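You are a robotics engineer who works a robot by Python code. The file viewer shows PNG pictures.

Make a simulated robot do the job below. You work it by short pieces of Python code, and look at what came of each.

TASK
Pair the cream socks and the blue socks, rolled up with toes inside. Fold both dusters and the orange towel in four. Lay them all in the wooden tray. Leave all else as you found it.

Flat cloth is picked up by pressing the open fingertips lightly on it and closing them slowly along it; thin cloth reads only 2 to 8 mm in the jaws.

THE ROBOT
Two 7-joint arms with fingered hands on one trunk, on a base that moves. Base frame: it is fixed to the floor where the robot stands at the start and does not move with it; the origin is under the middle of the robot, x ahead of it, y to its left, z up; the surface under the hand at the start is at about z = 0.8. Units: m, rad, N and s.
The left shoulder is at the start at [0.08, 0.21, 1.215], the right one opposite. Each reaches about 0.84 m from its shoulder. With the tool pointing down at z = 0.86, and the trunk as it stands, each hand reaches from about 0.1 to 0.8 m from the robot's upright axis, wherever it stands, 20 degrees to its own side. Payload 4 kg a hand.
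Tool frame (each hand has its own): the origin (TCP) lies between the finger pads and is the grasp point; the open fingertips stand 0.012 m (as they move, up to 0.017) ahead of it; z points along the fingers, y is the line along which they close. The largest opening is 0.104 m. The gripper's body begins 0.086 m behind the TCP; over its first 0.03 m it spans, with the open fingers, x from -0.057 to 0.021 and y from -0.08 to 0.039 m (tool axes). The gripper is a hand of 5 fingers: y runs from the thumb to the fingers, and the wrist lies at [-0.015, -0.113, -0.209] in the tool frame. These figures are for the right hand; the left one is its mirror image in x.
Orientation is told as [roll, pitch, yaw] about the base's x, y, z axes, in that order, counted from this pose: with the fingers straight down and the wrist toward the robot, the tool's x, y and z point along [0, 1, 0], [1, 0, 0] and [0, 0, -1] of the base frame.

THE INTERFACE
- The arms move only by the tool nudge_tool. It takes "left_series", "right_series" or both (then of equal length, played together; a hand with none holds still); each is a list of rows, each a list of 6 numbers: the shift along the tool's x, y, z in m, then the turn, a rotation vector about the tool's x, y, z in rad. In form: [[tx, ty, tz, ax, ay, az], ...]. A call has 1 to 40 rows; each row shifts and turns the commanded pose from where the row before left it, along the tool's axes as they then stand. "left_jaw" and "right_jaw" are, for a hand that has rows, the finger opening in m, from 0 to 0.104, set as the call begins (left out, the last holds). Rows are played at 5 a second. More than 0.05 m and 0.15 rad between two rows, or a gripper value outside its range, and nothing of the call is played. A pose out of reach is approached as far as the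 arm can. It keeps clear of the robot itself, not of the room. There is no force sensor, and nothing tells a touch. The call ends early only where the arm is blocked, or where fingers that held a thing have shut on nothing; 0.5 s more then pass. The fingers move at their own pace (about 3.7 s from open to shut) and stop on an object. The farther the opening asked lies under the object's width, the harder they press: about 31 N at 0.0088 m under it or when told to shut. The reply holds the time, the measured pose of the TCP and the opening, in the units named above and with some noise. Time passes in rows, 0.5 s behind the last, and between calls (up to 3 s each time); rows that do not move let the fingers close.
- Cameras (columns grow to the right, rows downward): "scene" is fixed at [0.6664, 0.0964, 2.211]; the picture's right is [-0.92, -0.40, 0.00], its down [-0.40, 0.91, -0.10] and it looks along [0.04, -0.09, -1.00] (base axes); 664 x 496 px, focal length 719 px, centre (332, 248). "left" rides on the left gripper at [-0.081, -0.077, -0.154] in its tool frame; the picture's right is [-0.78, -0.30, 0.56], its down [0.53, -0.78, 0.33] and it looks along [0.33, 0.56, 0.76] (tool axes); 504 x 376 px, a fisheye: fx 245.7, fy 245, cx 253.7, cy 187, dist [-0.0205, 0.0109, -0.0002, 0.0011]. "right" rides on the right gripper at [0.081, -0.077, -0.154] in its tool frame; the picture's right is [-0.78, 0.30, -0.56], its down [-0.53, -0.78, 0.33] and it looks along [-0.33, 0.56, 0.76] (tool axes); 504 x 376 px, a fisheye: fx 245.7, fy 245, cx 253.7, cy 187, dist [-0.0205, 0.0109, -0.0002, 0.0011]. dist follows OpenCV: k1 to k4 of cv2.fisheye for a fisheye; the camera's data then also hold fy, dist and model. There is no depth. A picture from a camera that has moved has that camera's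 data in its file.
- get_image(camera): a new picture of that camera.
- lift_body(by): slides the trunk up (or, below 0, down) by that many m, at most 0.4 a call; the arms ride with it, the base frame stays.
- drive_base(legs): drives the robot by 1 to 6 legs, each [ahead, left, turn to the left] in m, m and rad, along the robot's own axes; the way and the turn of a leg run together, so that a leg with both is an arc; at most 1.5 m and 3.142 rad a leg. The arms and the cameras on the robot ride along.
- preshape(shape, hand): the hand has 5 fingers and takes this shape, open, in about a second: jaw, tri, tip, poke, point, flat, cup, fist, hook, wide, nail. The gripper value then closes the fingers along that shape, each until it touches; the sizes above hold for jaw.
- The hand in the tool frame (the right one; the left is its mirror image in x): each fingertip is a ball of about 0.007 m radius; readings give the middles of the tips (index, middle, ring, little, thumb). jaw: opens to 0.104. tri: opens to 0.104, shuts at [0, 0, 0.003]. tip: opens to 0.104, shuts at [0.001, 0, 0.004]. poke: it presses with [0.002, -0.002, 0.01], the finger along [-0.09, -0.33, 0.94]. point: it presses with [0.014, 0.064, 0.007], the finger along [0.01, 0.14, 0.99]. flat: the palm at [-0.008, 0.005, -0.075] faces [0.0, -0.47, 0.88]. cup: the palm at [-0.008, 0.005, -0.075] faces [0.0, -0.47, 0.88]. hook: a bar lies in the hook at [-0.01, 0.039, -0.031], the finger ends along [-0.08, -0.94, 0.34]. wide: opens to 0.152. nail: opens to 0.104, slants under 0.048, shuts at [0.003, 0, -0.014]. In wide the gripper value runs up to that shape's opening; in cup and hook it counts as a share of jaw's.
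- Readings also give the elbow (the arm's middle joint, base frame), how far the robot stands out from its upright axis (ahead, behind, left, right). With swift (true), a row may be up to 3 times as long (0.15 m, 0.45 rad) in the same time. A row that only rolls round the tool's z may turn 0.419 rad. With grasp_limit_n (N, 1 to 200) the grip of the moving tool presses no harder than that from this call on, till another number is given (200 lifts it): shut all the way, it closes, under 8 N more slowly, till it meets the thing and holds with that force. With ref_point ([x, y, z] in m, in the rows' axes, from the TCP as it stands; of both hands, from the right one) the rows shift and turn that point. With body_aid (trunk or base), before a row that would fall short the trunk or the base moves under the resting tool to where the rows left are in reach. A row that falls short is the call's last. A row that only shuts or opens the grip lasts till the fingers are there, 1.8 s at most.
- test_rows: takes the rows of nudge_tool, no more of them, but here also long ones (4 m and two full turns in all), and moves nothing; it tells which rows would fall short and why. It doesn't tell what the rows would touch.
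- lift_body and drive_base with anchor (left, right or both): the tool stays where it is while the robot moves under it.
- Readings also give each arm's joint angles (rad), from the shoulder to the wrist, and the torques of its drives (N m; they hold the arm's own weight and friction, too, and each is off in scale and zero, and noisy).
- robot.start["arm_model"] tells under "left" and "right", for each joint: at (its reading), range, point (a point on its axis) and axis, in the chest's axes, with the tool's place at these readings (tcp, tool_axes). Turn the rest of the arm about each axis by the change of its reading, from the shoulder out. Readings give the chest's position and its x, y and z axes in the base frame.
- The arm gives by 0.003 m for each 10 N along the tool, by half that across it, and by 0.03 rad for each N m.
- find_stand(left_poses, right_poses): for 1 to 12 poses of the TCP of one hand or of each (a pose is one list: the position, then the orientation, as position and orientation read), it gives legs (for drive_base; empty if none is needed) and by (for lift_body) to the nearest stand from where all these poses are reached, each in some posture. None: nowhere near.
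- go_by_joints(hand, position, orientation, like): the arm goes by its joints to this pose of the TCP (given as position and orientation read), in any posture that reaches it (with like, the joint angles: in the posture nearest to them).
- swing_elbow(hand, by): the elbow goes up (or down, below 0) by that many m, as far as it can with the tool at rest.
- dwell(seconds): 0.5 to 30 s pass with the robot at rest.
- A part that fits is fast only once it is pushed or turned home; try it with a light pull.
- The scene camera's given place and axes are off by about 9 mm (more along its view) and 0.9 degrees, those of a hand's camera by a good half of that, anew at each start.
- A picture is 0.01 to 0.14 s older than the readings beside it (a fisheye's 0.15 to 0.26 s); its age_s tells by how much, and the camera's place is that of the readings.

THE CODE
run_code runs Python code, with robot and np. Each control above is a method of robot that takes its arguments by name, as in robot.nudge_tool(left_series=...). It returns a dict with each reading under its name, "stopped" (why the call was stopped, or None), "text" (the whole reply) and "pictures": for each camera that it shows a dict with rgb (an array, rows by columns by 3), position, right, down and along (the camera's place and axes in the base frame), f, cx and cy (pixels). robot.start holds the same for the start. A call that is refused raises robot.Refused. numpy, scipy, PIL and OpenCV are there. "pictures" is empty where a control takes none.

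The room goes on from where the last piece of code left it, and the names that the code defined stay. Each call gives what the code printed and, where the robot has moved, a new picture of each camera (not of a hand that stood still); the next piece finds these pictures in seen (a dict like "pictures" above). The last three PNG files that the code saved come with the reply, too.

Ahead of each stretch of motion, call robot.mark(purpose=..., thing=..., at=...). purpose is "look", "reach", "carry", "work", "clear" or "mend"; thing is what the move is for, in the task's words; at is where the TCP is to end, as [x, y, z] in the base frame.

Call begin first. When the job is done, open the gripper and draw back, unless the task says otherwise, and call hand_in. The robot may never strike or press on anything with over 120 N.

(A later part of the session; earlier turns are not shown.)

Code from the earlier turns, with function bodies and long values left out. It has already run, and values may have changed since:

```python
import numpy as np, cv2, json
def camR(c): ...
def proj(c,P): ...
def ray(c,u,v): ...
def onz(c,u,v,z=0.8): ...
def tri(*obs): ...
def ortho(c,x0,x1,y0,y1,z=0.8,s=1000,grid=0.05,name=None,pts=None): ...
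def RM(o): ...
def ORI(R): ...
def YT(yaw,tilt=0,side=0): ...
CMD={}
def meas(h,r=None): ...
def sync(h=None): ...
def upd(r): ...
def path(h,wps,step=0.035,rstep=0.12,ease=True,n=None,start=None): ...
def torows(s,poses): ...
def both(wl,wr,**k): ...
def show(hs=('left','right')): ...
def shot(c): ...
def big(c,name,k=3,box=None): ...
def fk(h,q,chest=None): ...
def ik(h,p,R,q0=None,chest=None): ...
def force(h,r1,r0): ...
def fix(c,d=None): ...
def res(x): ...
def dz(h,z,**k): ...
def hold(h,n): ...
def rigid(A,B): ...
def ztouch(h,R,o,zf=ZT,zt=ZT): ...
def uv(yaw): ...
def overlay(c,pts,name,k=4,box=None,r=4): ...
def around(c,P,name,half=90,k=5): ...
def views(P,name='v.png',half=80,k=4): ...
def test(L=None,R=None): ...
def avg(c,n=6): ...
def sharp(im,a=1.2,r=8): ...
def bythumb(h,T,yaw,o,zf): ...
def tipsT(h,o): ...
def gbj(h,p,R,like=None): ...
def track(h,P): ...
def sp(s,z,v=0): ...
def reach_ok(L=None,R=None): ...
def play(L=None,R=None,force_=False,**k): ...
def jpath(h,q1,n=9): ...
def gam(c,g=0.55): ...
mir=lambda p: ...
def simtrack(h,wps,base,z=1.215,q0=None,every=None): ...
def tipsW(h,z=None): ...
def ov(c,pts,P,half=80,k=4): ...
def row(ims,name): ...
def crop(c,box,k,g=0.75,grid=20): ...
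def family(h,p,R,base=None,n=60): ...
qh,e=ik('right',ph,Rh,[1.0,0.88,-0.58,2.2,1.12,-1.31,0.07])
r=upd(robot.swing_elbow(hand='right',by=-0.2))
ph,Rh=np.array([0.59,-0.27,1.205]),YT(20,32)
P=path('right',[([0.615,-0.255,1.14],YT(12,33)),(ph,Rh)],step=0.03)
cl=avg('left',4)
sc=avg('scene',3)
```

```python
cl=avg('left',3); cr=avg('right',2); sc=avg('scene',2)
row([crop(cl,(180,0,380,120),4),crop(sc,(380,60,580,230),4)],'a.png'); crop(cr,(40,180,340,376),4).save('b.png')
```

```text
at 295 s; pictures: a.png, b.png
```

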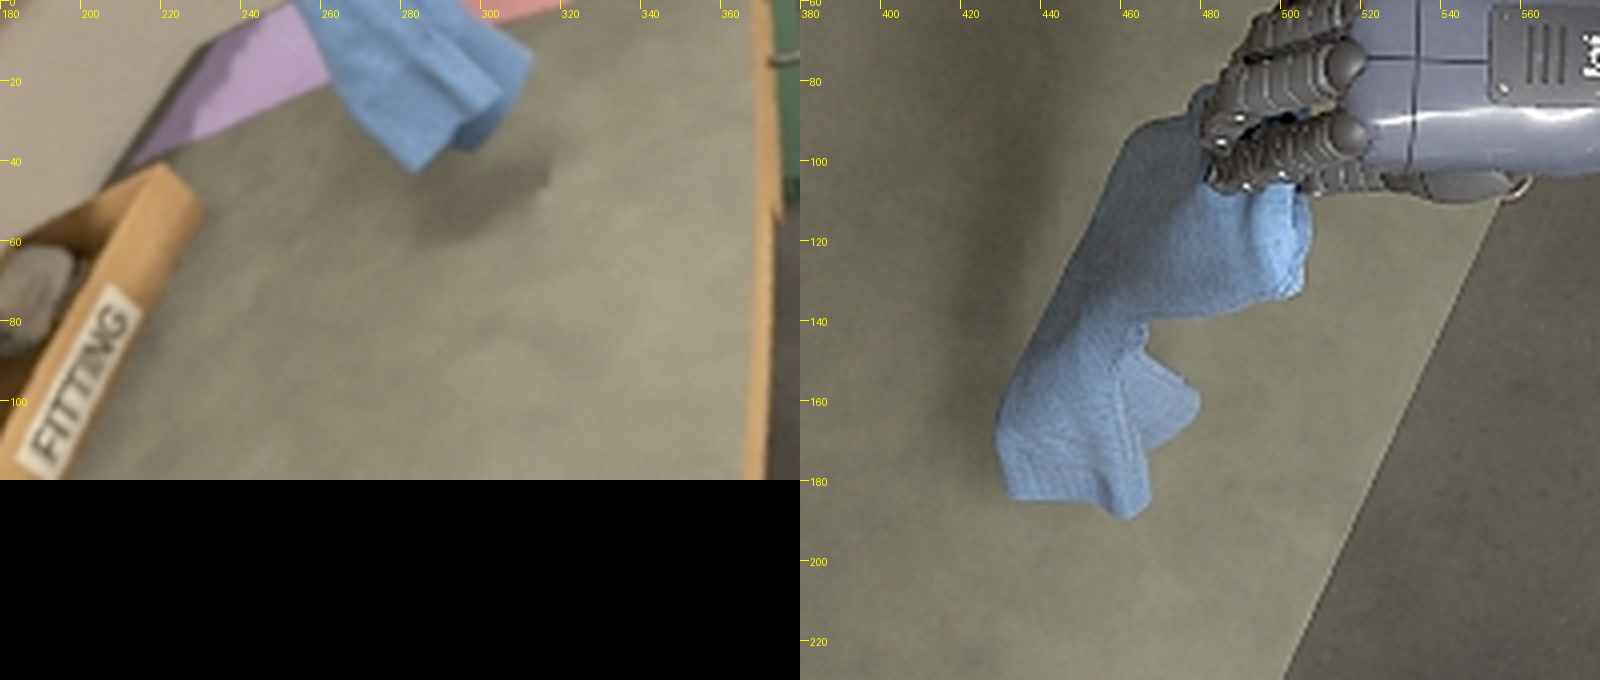

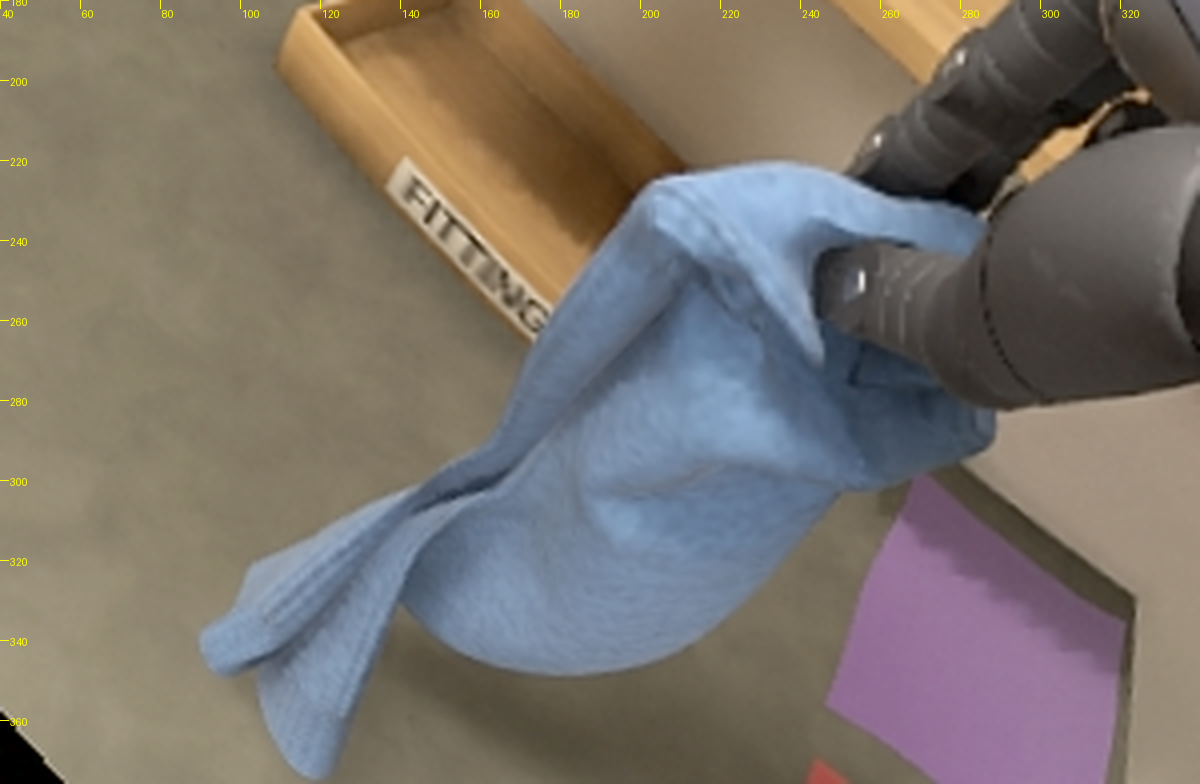

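```python
fl,fr,fs=fix(cl),fix(cr),fix(sc)
print('A',tri((fs,433,184),(fl,283,43)))
print('B',tri((fs,462,189),(fl,305,23),(fr,93,345)))
print('C',tri((fs,480,160),(fl,313,14),(fr,119,374)))
print('inner bend',tri((fs,462,140),(fr,162,292)))
print('toe left',tri((fs,502,133),(fr,203,226)))
print('heel',[ (z,onz(fr,185,349,z).round(3),proj(fs,onz(fr,185,349,z)).round()) for z in (0.95,1.0,1.03,1.06)])
print('D',[ (z,onz(fl,297,37,z).round(3),proj(fs,onz(fl,297,37,z)).round(),proj(fr,onz(fl,297,37,z)).round()) for z in (0.82,0.84,0.86)])
```

```text
A (array([ 0.60509431, -0.20733162,  0.86965565]), [array([-1.4,  0.3]), array([ 0.9, -0.8])])
B (array([ 0.5476801 , -0.22285353,  0.88798556]), [array([ 2.6, -1.7]), array([0.1, 1.3]), array([-0.6, -2.4])])
C (array([ 0.5413783 , -0.28488281,  0.87643256]), [array([-0.6,  0.1]), array([ 1.1, -0.4]), array([ 0.4, -0.9])])
inner bend (array([ 0.59765126, -0.24960114,  1.06418057]), [array([-0. ,  0.4]), array([0.5, 0.2])])
toe left (array([ 0.55774393, -0.23983271,  1.20180198]), [array([-0.2,  0.9]), array([1.7, 0.6])])
heel [(0.95, array([ 0.621, -0.335,  0.95 ]), array([457., 108.])), (1.0, array([ 0.593, -0.322,  1.   ]), array([475., 113.])), (1.03, array([ 0.575, -0.314,  1.03 ]), array([486., 116.])), (1.06, array([ 0.558, -0.306,  1.06 ]), array([497., 119.]))]
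D [(0.82, array([ 0.619, -0.3  ,  0.82 ]), array([440., 144.]), array([141., 354.])), (0.84, array([ 0.601, -0.265,  0.84 ]), array([443., 161.]), array([124., 346.])), (0.86, array([ 0.583, -0.229,  0.86 ]), array([446., 179.]), array([105., 336.]))]
at 295 s; pictures: none, as the robot has not moved
```

```python
W=[([0.56,-0.36,1.195],YT(16,32),0.02),([0.563,-0.36,1.155],YT(16,32),0.018),([0.595,-0.312,1.10],YT(22,31),0.022),([0.645,-0.262,1.04],YT(32,28),0.025)]
P=path('right',W)
print(len(P),track('right',P).round(2)[::3], reach_ok(R=P))
robot.mark(purpose='carry',thing='blue socks',at=[0.645,-0.262,1.04])
play(R=P)
cl=avg('left',3); cr=avg('right',2); sc=avg('scene',2)
row([crop(cl,(200,0,400,120),4),crop(sc,(380,40,580,210),4)],'a.png')
```

```text
17 [[ 1.33  1.53 -1.05  2.15  1.24 -0.97  0.58]
 [ 1.54  1.43 -1.    2.14  1.42 -0.97  0.32]
 [ 1.6   1.36 -1.04  2.16  1.39 -0.95  0.27]
 [ 1.59  1.23 -1.21  2.17  1.26 -0.87  0.2 ]
 [ 1.43  1.16 -1.34  2.09  1.12 -0.8   0.19]
 [ 1.26  1.13 -1.42  1.91  1.16 -0.71  0.04]] (True, [])
t 300.2 rows 17 wall 35
r p [ 0.6448 -0.2633  1.0402] err mm [-0.2 -1.3  0.2] rot err [0.1 0.1 0.1] open 0.0 elbow [0.25, -0.552, 1.089] 
   q [1.25, 1.141, -1.428, 1.892, 1.19, -0.693, 0.009] tau [-0.23, 9.81, 5.29, 2.95, 0.0, 1.33, -0.02]
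at 300 s; pictures: scene, right, a.png
```

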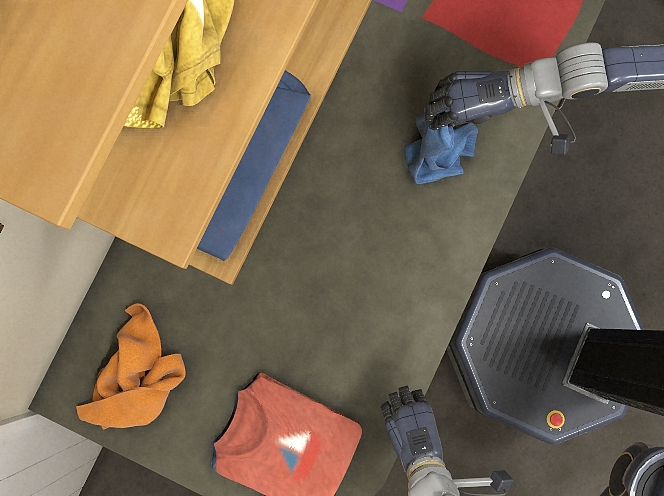

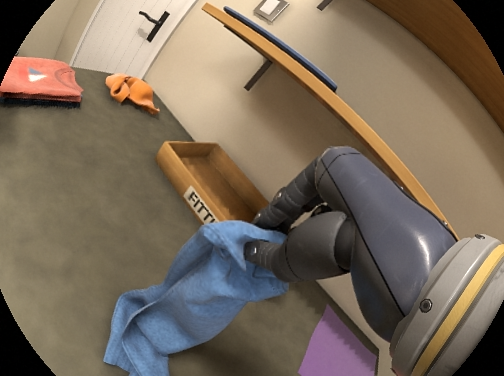

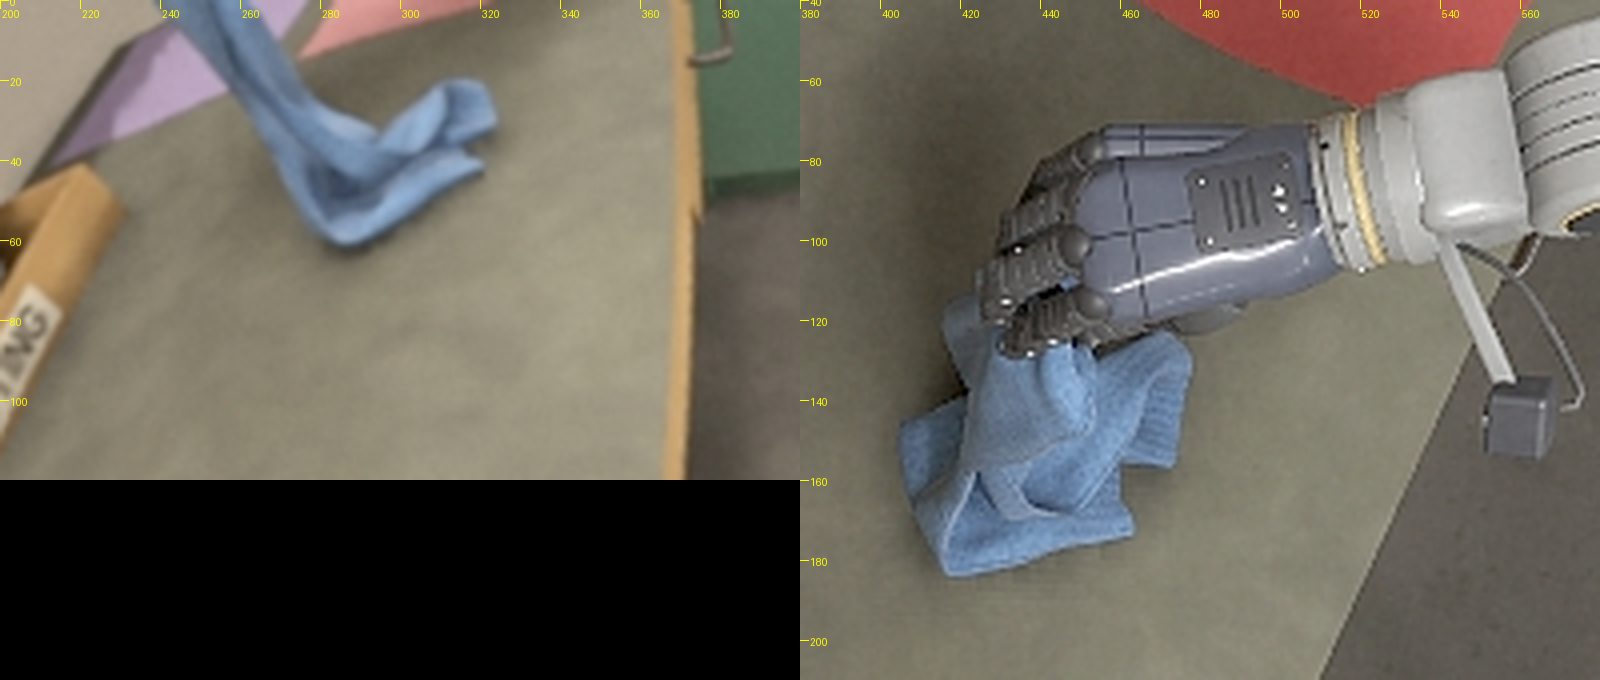

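```python
sc=avg('scene',4); cr=avg('right',3); cl=avg('left',6)
row([ortho(fix(sc),0.48,0.78,-0.42,-0.12,z=0.808,s=2500),ortho(fix(cl),0.48,0.78,-0.42,-0.12,z=0.808,s=2500)],'o.png'); crop(cr,(70,200,310,376),5).save('b.png')
```

```text
at 300 s; pictures: o.png, b.png
```

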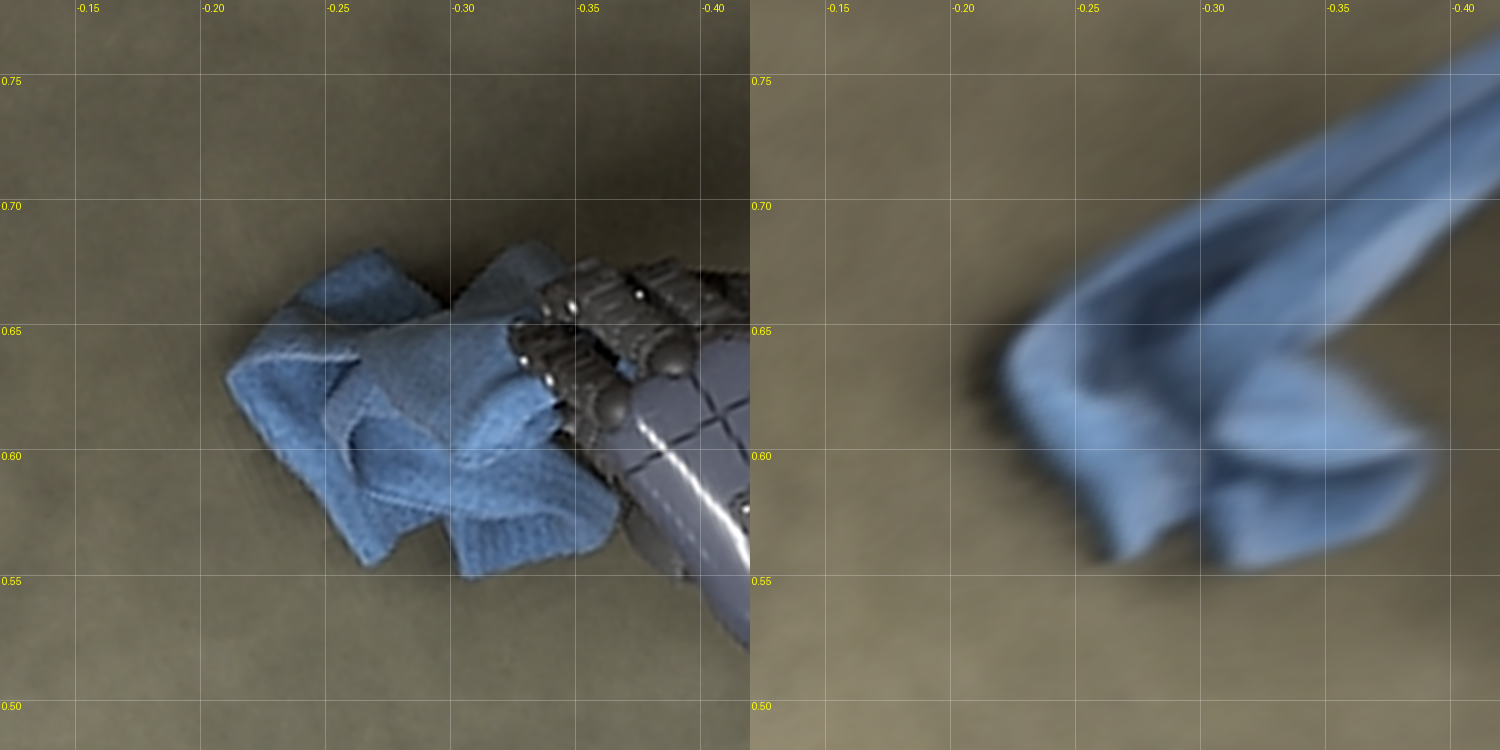

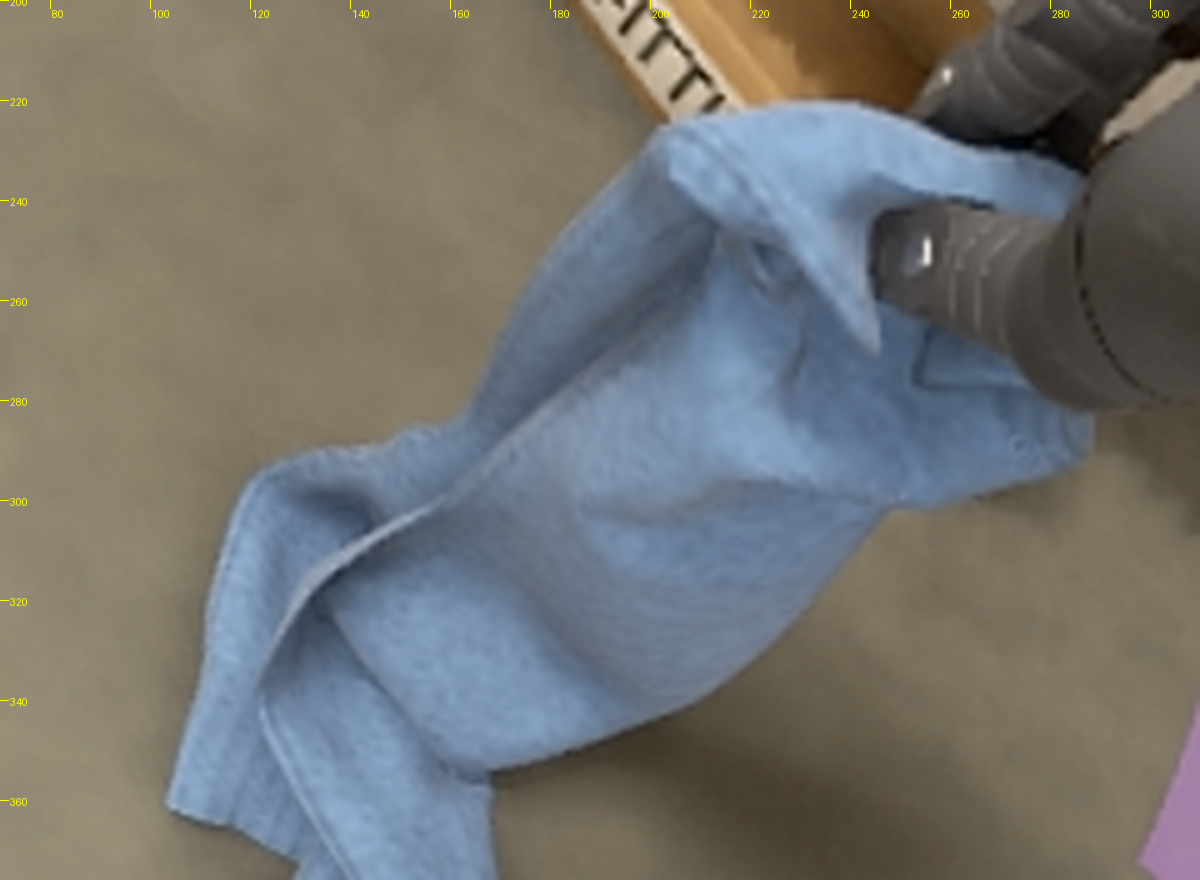

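```python
W=[([0.675,-0.16,0.965],YT(50,22),0.028),([0.68,-0.04,0.872],YT(68,12),0.028)]
P=path('right',W)
print(len(P),track('right',P).round(2)[::3], reach_ok(R=P))
robot.mark(purpose='carry',thing='blue socks',at=[0.80,0.04,0.872])
play(R=P)
sc=avg('scene',2); a=ortho(fix(sc),0.48,0.9,-0.42,0.12,z=0.808,s=1500)
r=upd(robot.drive_base(legs=[[0.12,0.08,0]])); sync(); print(r['stopped'],r['time'],r['robot x, y, heading']); show()
sc=avg('scene',2); row([a,ortho(fix(sc),0.48,0.9,-0.42,0.12,z=0.808,s=1500)],'o.png')
```

```text
13 [[ 1.21  1.14 -1.44  1.87  1.19 -0.69  0.  ]
 [ 1.01  1.14 -1.47  1.69  1.32 -0.65 -0.2 ]
 [ 0.79  1.12 -1.48  1.5   1.45 -0.66 -0.41]
 [ 0.55  1.1  -1.47  1.28  1.54 -0.7  -0.58]
 [ 0.36  1.09 -1.43  1.08  1.62 -0.74 -0.73]] (True, [])
t 303.3 rows 13 wall 28
r p [ 0.6803 -0.0409  0.8725] err mm [ 0.3 -0.9  0.5] rot err [-0.1  0.   0.1] open 0.0 elbow [0.423, -0.403, 1.078] 
   q [0.374, 1.101, -1.447, 1.105, 1.616, -0.733, -0.716] tau [0.12, 13.7, 5.07, 3.9, 0.38, 0.82, 0.01]
None 305.3 [0.2178, -0.0003, 0.001]
l p [0.5977 0.2739 0.9605] err mm [0. 0. 0.] rot err [0. 0. 0.] open 0.0356 elbow [0.27, 0.439, 1.02] 
   q [1.611, 0.878, -1.316, 2.0, 1.445, -1.477, -0.667] tau [0.81, 6.98, 3.43, 2.72, 0.69, 0.6, -0.15]
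r p [0.7991 0.0402 0.8727] err mm [0. 0. 0.] rot err [0. 0. 0.] open 0.0 elbow [0.542, -0.323, 1.078] 
   q [0.377, 1.101, -1.449, 1.108, 1.613, -0.731, -0.71] tau [0.07, 14.49, 4.64, 4.17, 0.31, 0.87, 0.01]
at 305 s; pictures: scene, right, left, o.png
```

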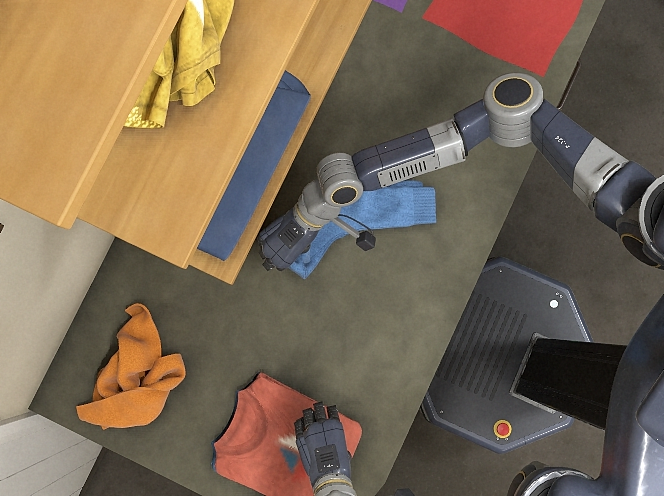

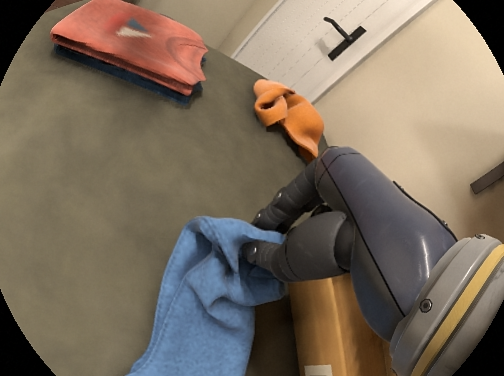

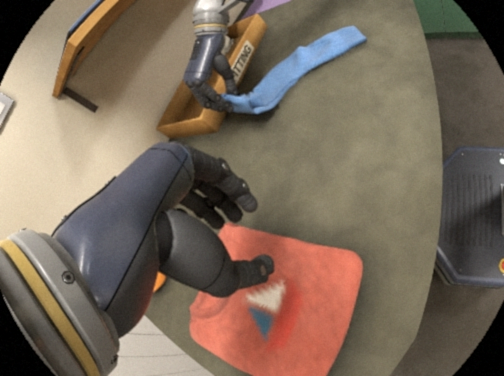

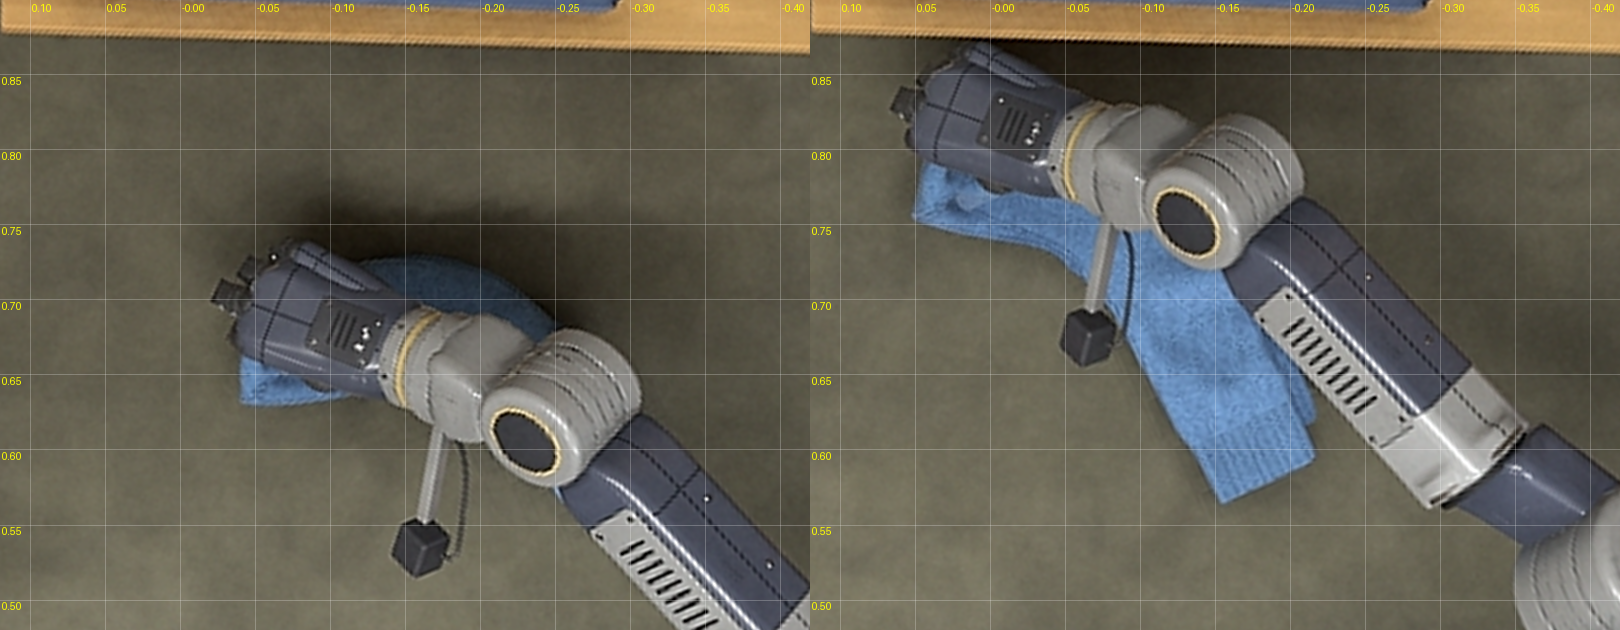

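```python
cr=avg('right',4); cl=avg('left',8); sc=avg('scene',3)
crop(cr,(120,180,330,376),5,g=0.85).save('b.png'); row([crop(cl,(180,50,320,140),7,g=0.85),crop(sc,(250,190,360,290),6)],'a.png')
```

```text
at 305 s; pictures: b.png, a.png
```

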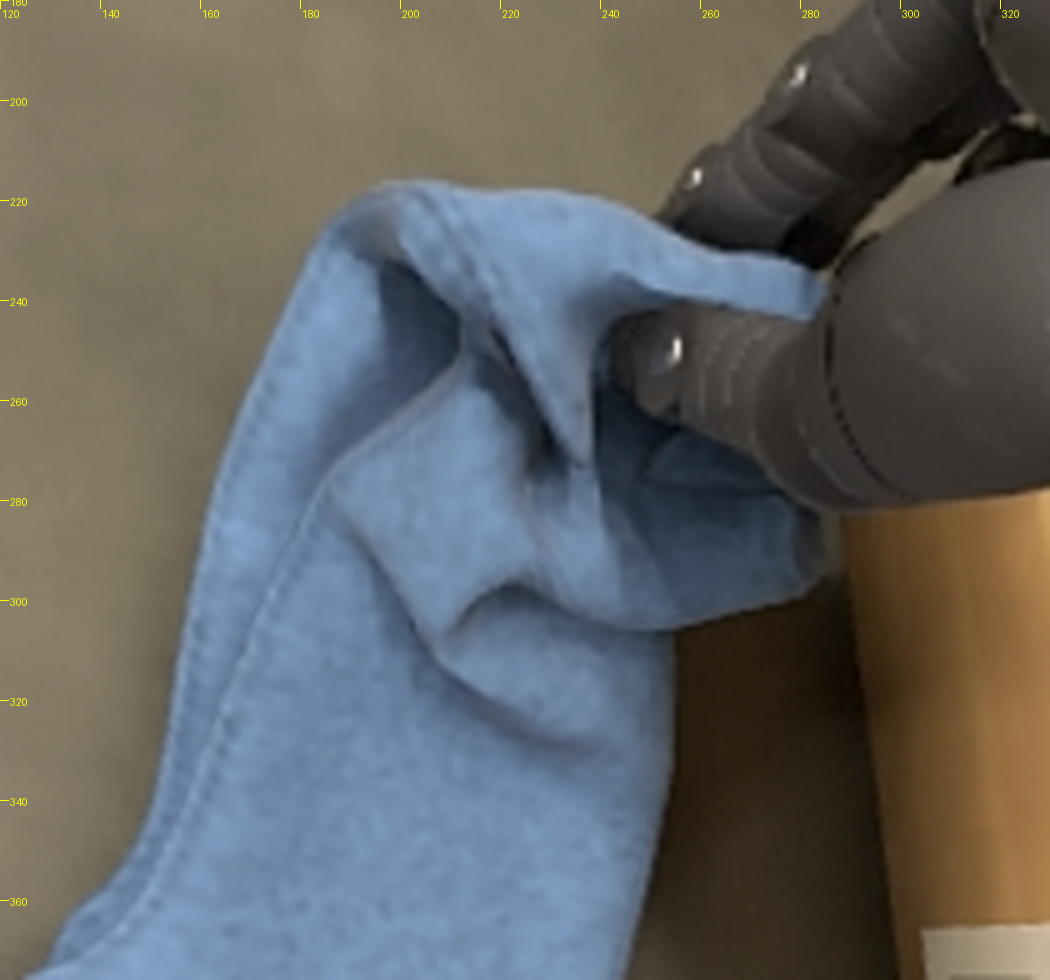

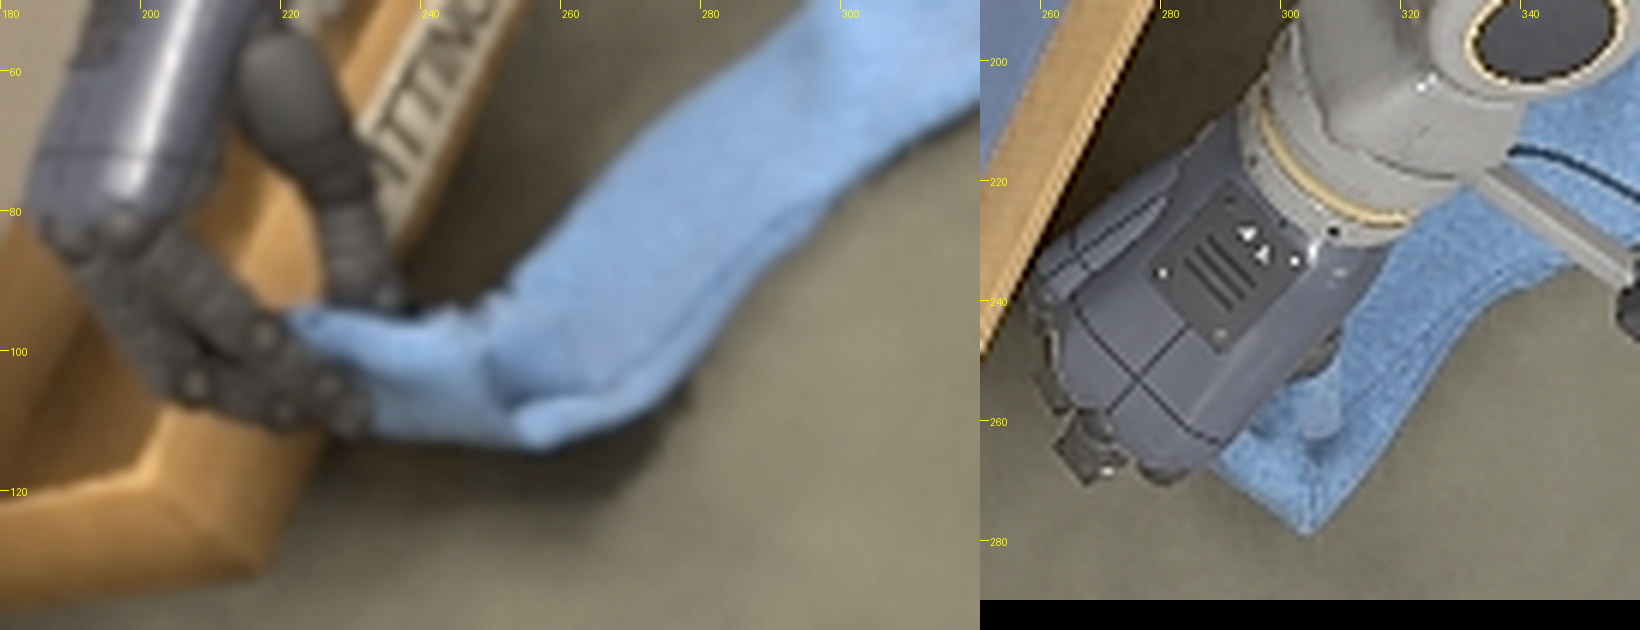

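```python
W=[([0.803,0.055,0.848],YT(76,12),0.008),([0.801,0.045,0.840],YT(78,24),0.008),([0.793,0.006,0.834],YT(78,42),0.008)]
P=path('right',W,rstep=0.09)
print(len(P),track('right',P).round(2)[::3], reach_ok(R=P))
robot.mark(purpose='work',thing='blue socks',at=[0.793,0.006,0.834])
play(R=P)
cr=avg('right',4); cl=avg('left',8); sc=avg('scene',3)
crop(cr,(120,180,330,376),5,g=0.85).save('b.png'); row([crop(cl,(190,50,330,140),7,g=0.85),crop(sc,(260,180,370,280),6)],'a.png')
```

```text
14 [[ 0.35  1.1  -1.44  1.07  1.63 -0.74 -0.75]
 [ 0.26  1.07 -1.37  0.92  1.73 -0.8  -0.97]
 [ 0.29  0.95 -1.23  0.85  1.89 -0.86 -1.32]
 [ 0.34  0.83 -1.1   0.8   2.03 -0.95 -1.6 ]
 [ 0.37  0.77 -0.99  0.71  2.15 -1.08 -1.8 ]] (True, [])
t 308.4 rows 14 wall 28
r p [0.793 0.006 0.834] err mm [0. 0. 0.] rot err [ 0.1 -0.1 -0.4] open 0.0 elbow [0.477, -0.296, 0.989] 
   q [0.384, 0.75, -0.984, 0.719, 2.155, -1.089, -1.824] tau [-0.23, 12.56, 2.45, 5.36, 1.09, -0.46, -0.15]
at 308 s; pictures: scene, right, b.png, a.png
```

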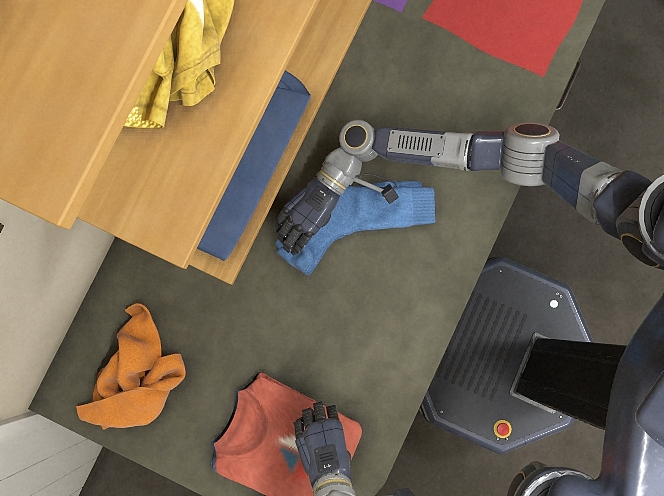

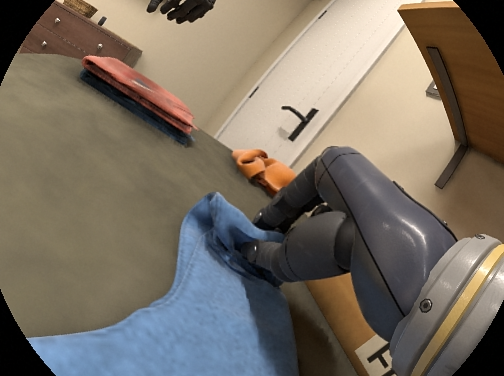

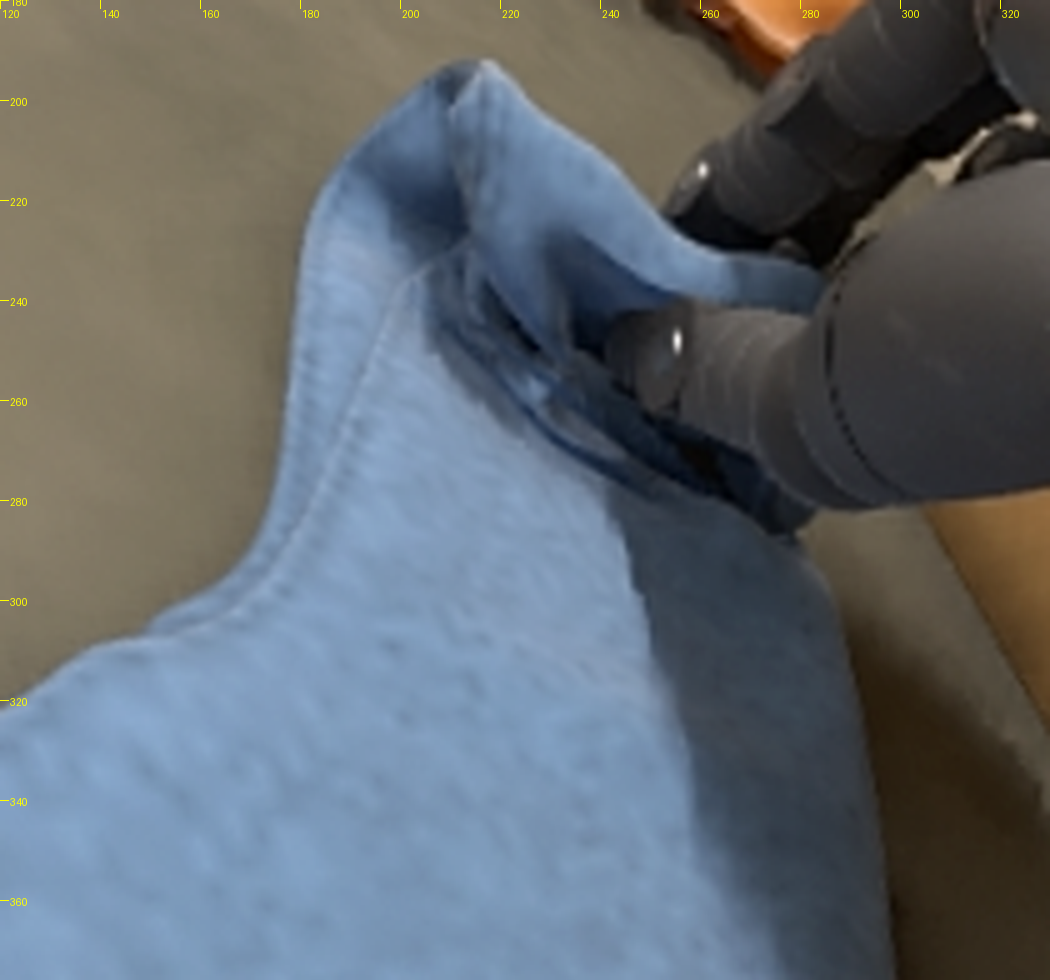

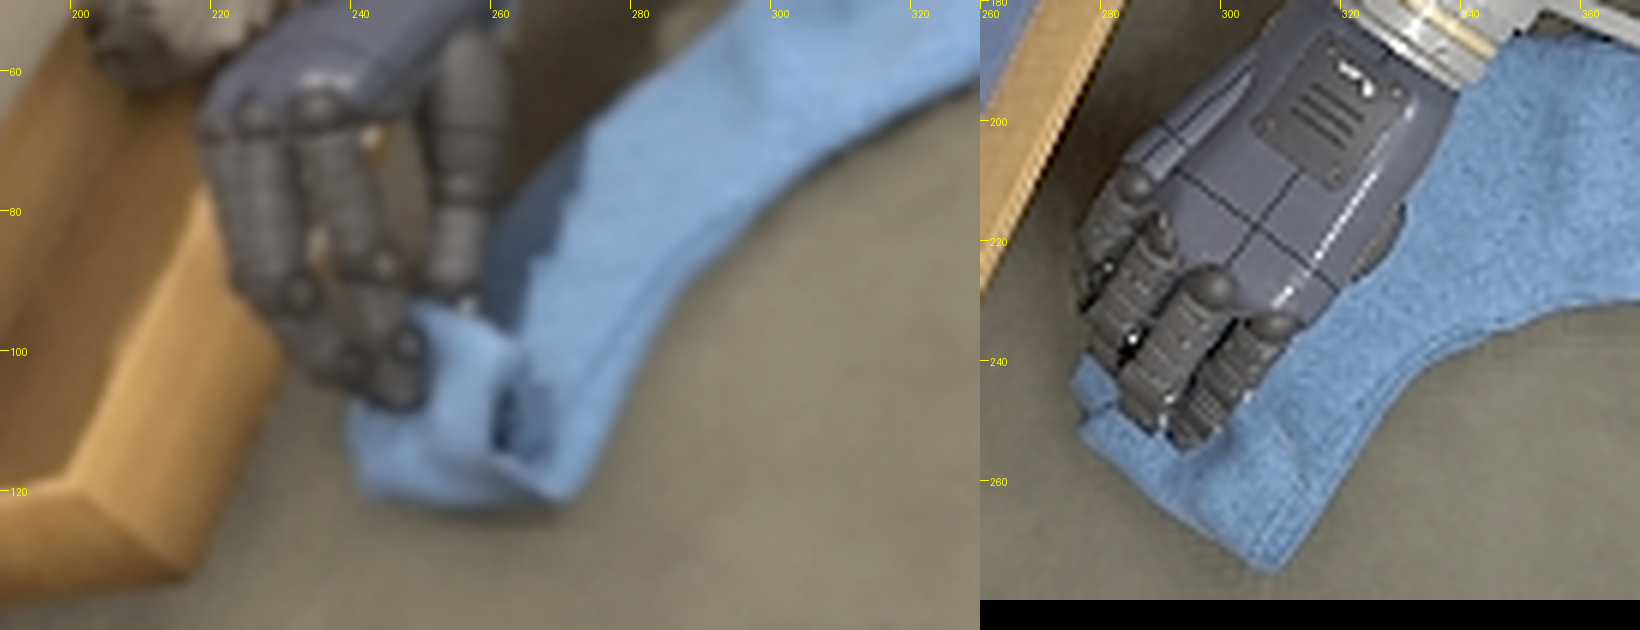

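```python
f,v=uv(78); c=np.array([0.793,0.006])
robot.mark(purpose='work',thing='blue socks',at=[0.786,-0.028,0.828])
play(R=path('right',[([*(c-0.012*f),0.831],YT(78,44))],step=0.006),quiet=True)
P=path('right',[([*(c-0.024*f),0.828],YT(78,26),0.004),([*(c-0.036*f),0.828],YT(78,10),0.004),([*(c-0.040*f),0.845],YT(78,4),0.008),([*(c-0.015*f),0.868],YT(76,3),0.015)],rstep=0.09,ease=False)
play(R=P,rj=0.03)
cr=avg('right',4); cl=avg('left',8); sc=avg('scene',3)
crop(cr,(120,160,330,376),5,g=0.85).save('b.png'); row([crop(cl,(190,50,330,140),7,g=0.85),crop(sc,(260,180,370,280),6)],'a.png')
```

```text
t 312.7 rows 12 wall 26
r p [ 0.7893 -0.0086  0.8682] err mm [-0.6  0.1  0.2] rot err [ 0.3 -0.1  0.1] open 0.0284 elbow [0.542, -0.329, 1.085] 
   q [0.398, 1.127, -1.398, 1.063, 1.614, -0.977, -0.859] tau [0.32, 13.92, 4.92, 3.12, 0.62, 0.62, -0.04]
at 313 s; pictures: scene, right, b.png, a.png
```

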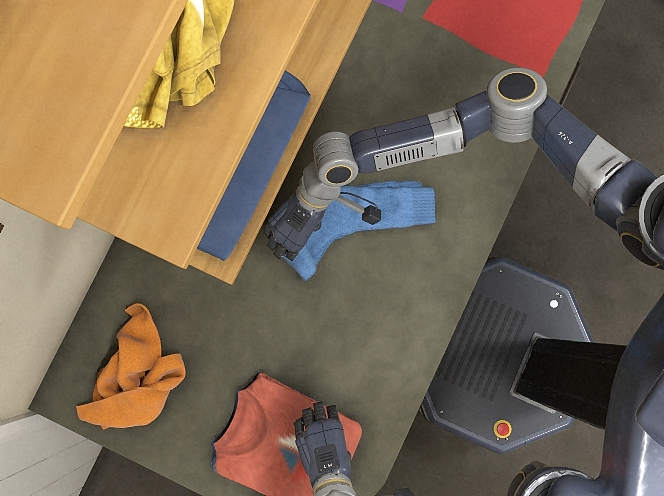

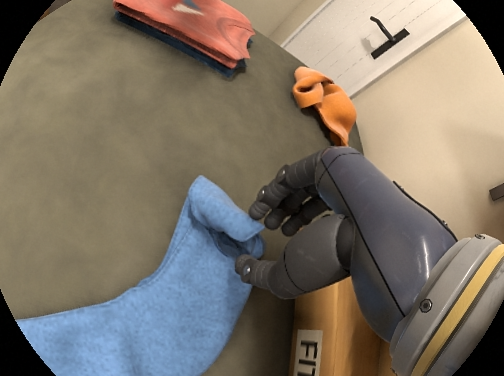

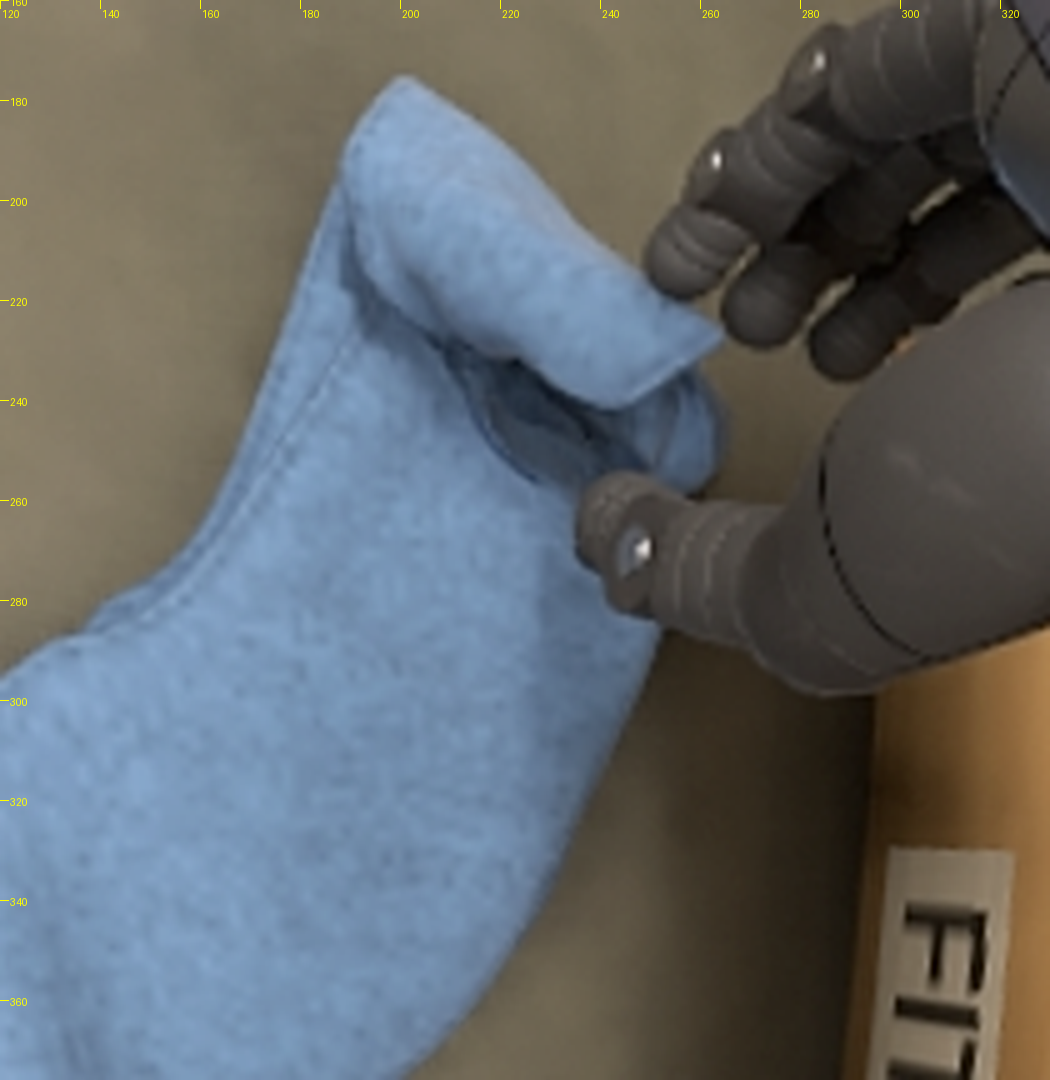

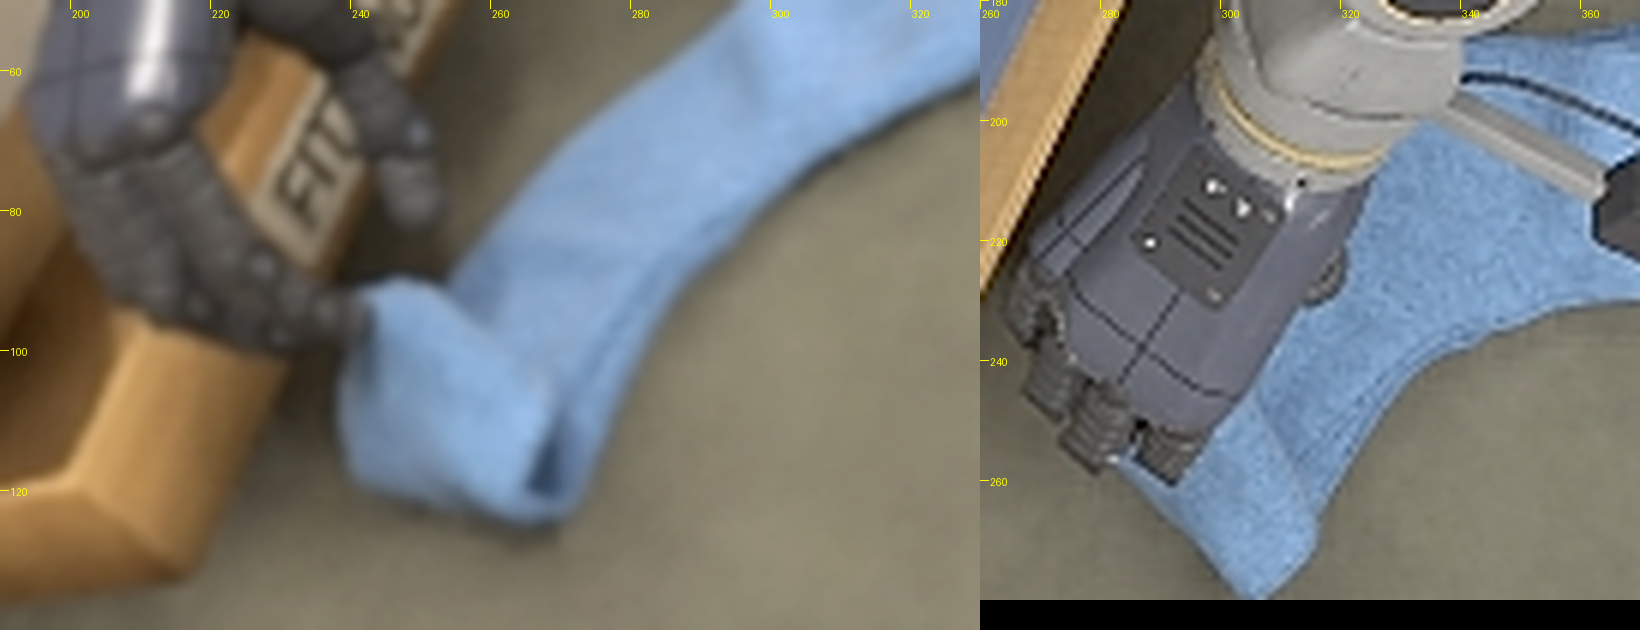

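```python
fl,fr,fs=fix(cl),fix(cr),fix(sc)
print('rear left',tri((fs,306,279),(fr,201,175),(fl,268,123)))
print('front left',tri((fs,316,266),(fr,191,203),(fl,268,106)))
print('front top right',tri((fr,242,241),(fl,248,90)))
print('top corner right',tri((fr,265,226),(fl,241,93)))
print('rear right',[onz(fl,241,119,z).round(3) for z in (0.805,0.815,0.825)],[onz(fr,264,250,z).round(3) for z in (0.805,0.815,0.825)])
row([ortho(fs,0.68,0.88,-0.15,0.09,z=0.815,s=2500),ortho(fr,0.68,0.88,-0.15,0.09,z=0.815,s=2500),ortho(fl,0.68,0.88,-0.15,0.09,z=0.815,s=2500)],'o.png')
```

```text
rear left (array([0.74980228, 0.05160605, 0.81969832]), [array([0.5, 0.9]), array([-2.8,  2.2]), array([-2.2,  0. ])])
front left (array([0.74509139, 0.01928005, 0.83063449]), [array([-0.6, -0.8]), array([ 0.6, -1.9]), array([ 1. , -0.1])])
front top right (array([ 0.78674691, -0.01142717,  0.85626925]), [array([ 2.2, -0.5]), array([ 0.9, -0. ])])
top corner right (array([0.79769796, 0.0013538 , 0.86549417]), [array([-2.2,  0.5]), array([-0.9, -0.1])])
rear right [array([0.838, 0.017, 0.805]), array([0.826, 0.026, 0.815]), array([0.814, 0.035, 0.825])] [array([0.845, 0.003, 0.805]), array([ 0.837, -0.   ,  0.815]), array([ 0.83 , -0.004,  0.825])]
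at 313 s; pictures: o.png
```

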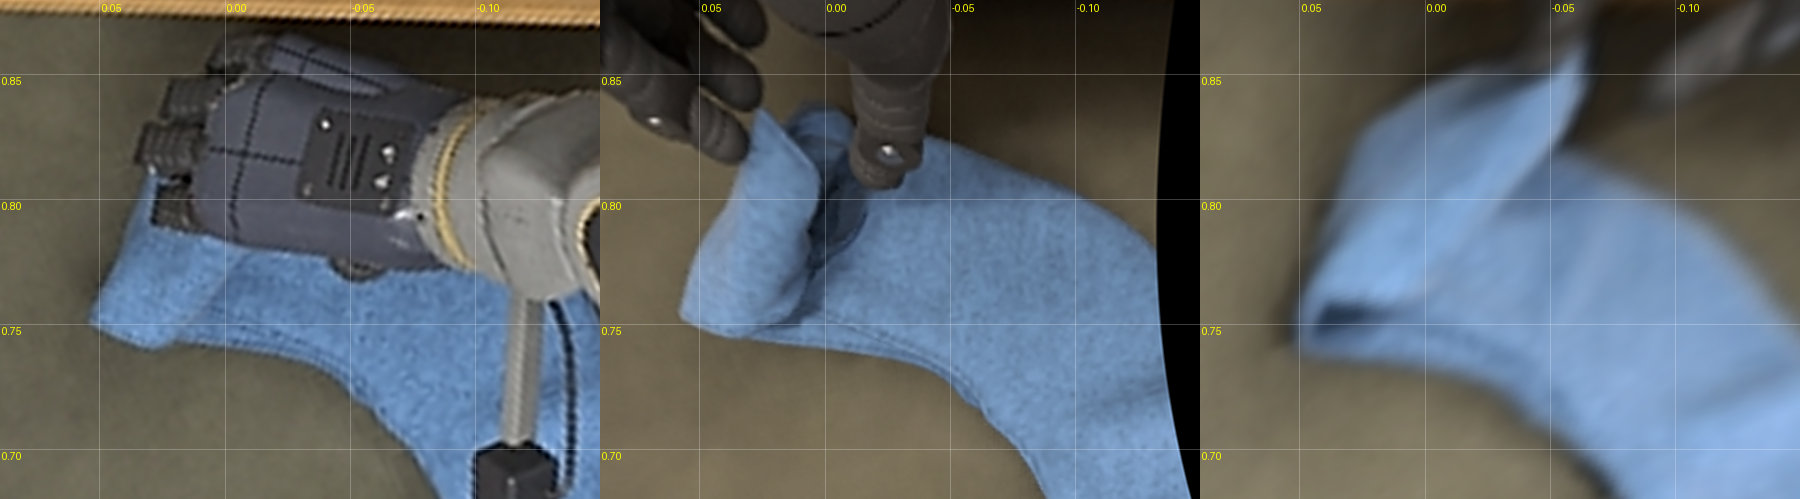

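```python
def byfing(F,yaw,tilt,o):
    "TCP pose with the index/middle tip centre line at F"
    R=YT(yaw,tilt); return np.array(F,float)-R@np.array([0,o/2+0.007,0.004]),R
f,v=uv(68)
F0=CMD['right'][0]+CMD['right'][1]@np.array([0,0.022,0.004]); print(F0)
W=[(*byfing(F0+[0.002,0.006,0.002],72,-16,0.036),0.008),(*byfing([0.796,0.04,0.845],68,-27,0.036),0.012),(*byfing([0.795,0.046,0.8085],68,-25,0.036),0.009)]
P=path('right',W,rstep=0.11)
tr=track('right',P); print(len(P),tr.round(2)[::3],[fk('right',q)[2][5].round(3) for q in tr[::2]], reach_ok(R=P))
robot.mark(purpose='reach',thing='blue socks',at=W[-1][0].tolist())
play(R=P,rj=0.036)
def look3(P=None,hr=(120,160,330,376)):
    global cl,cr,sc,fl,fr,fs
    cr=avg('right',3); cl=avg('left',8); sc=avg('scene',3); fl,fr,fs=fix(cl),fix(cr),fix(sc)
    P=np.array(P if P is not None else CMD['right'][0])
    def bx(c,h,w):
        u,v=proj(fix(c),P); H,W=c['rgb'].shape[:2]; u=int(np.clip(u,w,W-w)); v=int(np.clip(v,h,H-h)); return (u-w,v-h,u+w,v+h)
    row([crop(cr,bx(cr,85,85),4,g=0.85),crop(cl,bx(cl,42,42),8,g=0.85),crop(sc,bx(sc,56,50),6)],'v.png')
look3()
```

```text
[0.79524696 0.01284816 0.86515687]
12 [[ 0.37  1.16 -1.41  1.04  1.6  -1.   -0.82]
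 [ 0.18  1.3  -1.5   0.92  1.51 -1.14 -0.56]
 [-0.08  1.33 -1.55  0.64  1.49 -1.24 -0.47]
 [-0.09  1.29 -1.55  0.61  1.48 -1.17 -0.49]] [array([ 0.775, -0.126,  1.078]), array([ 0.783, -0.085,  1.102]), array([ 0.792, -0.035,  1.11 ]), array([0.8  , 0.01 , 1.096]), array([0.797, 0.01 , 1.08 ]), array([0.796, 0.008, 1.064])] (True, [])
t 315.4 rows 12 wall 19
r p [0.7876 0.027  0.8246] err mm [0.5 0.4 1.9] rot err [-0.1 -0.1  0.1] open 0.0338 elbow [0.5889, -0.203, 1.13] 
   q [-0.082, 1.281, -1.574, 0.625, 1.497, -1.147, -0.487] tau [-0.54, 14.26, 2.07, 0.87, -0.05, 0.1, -0.11]
at 316 s; pictures: scene, right, v.png
```

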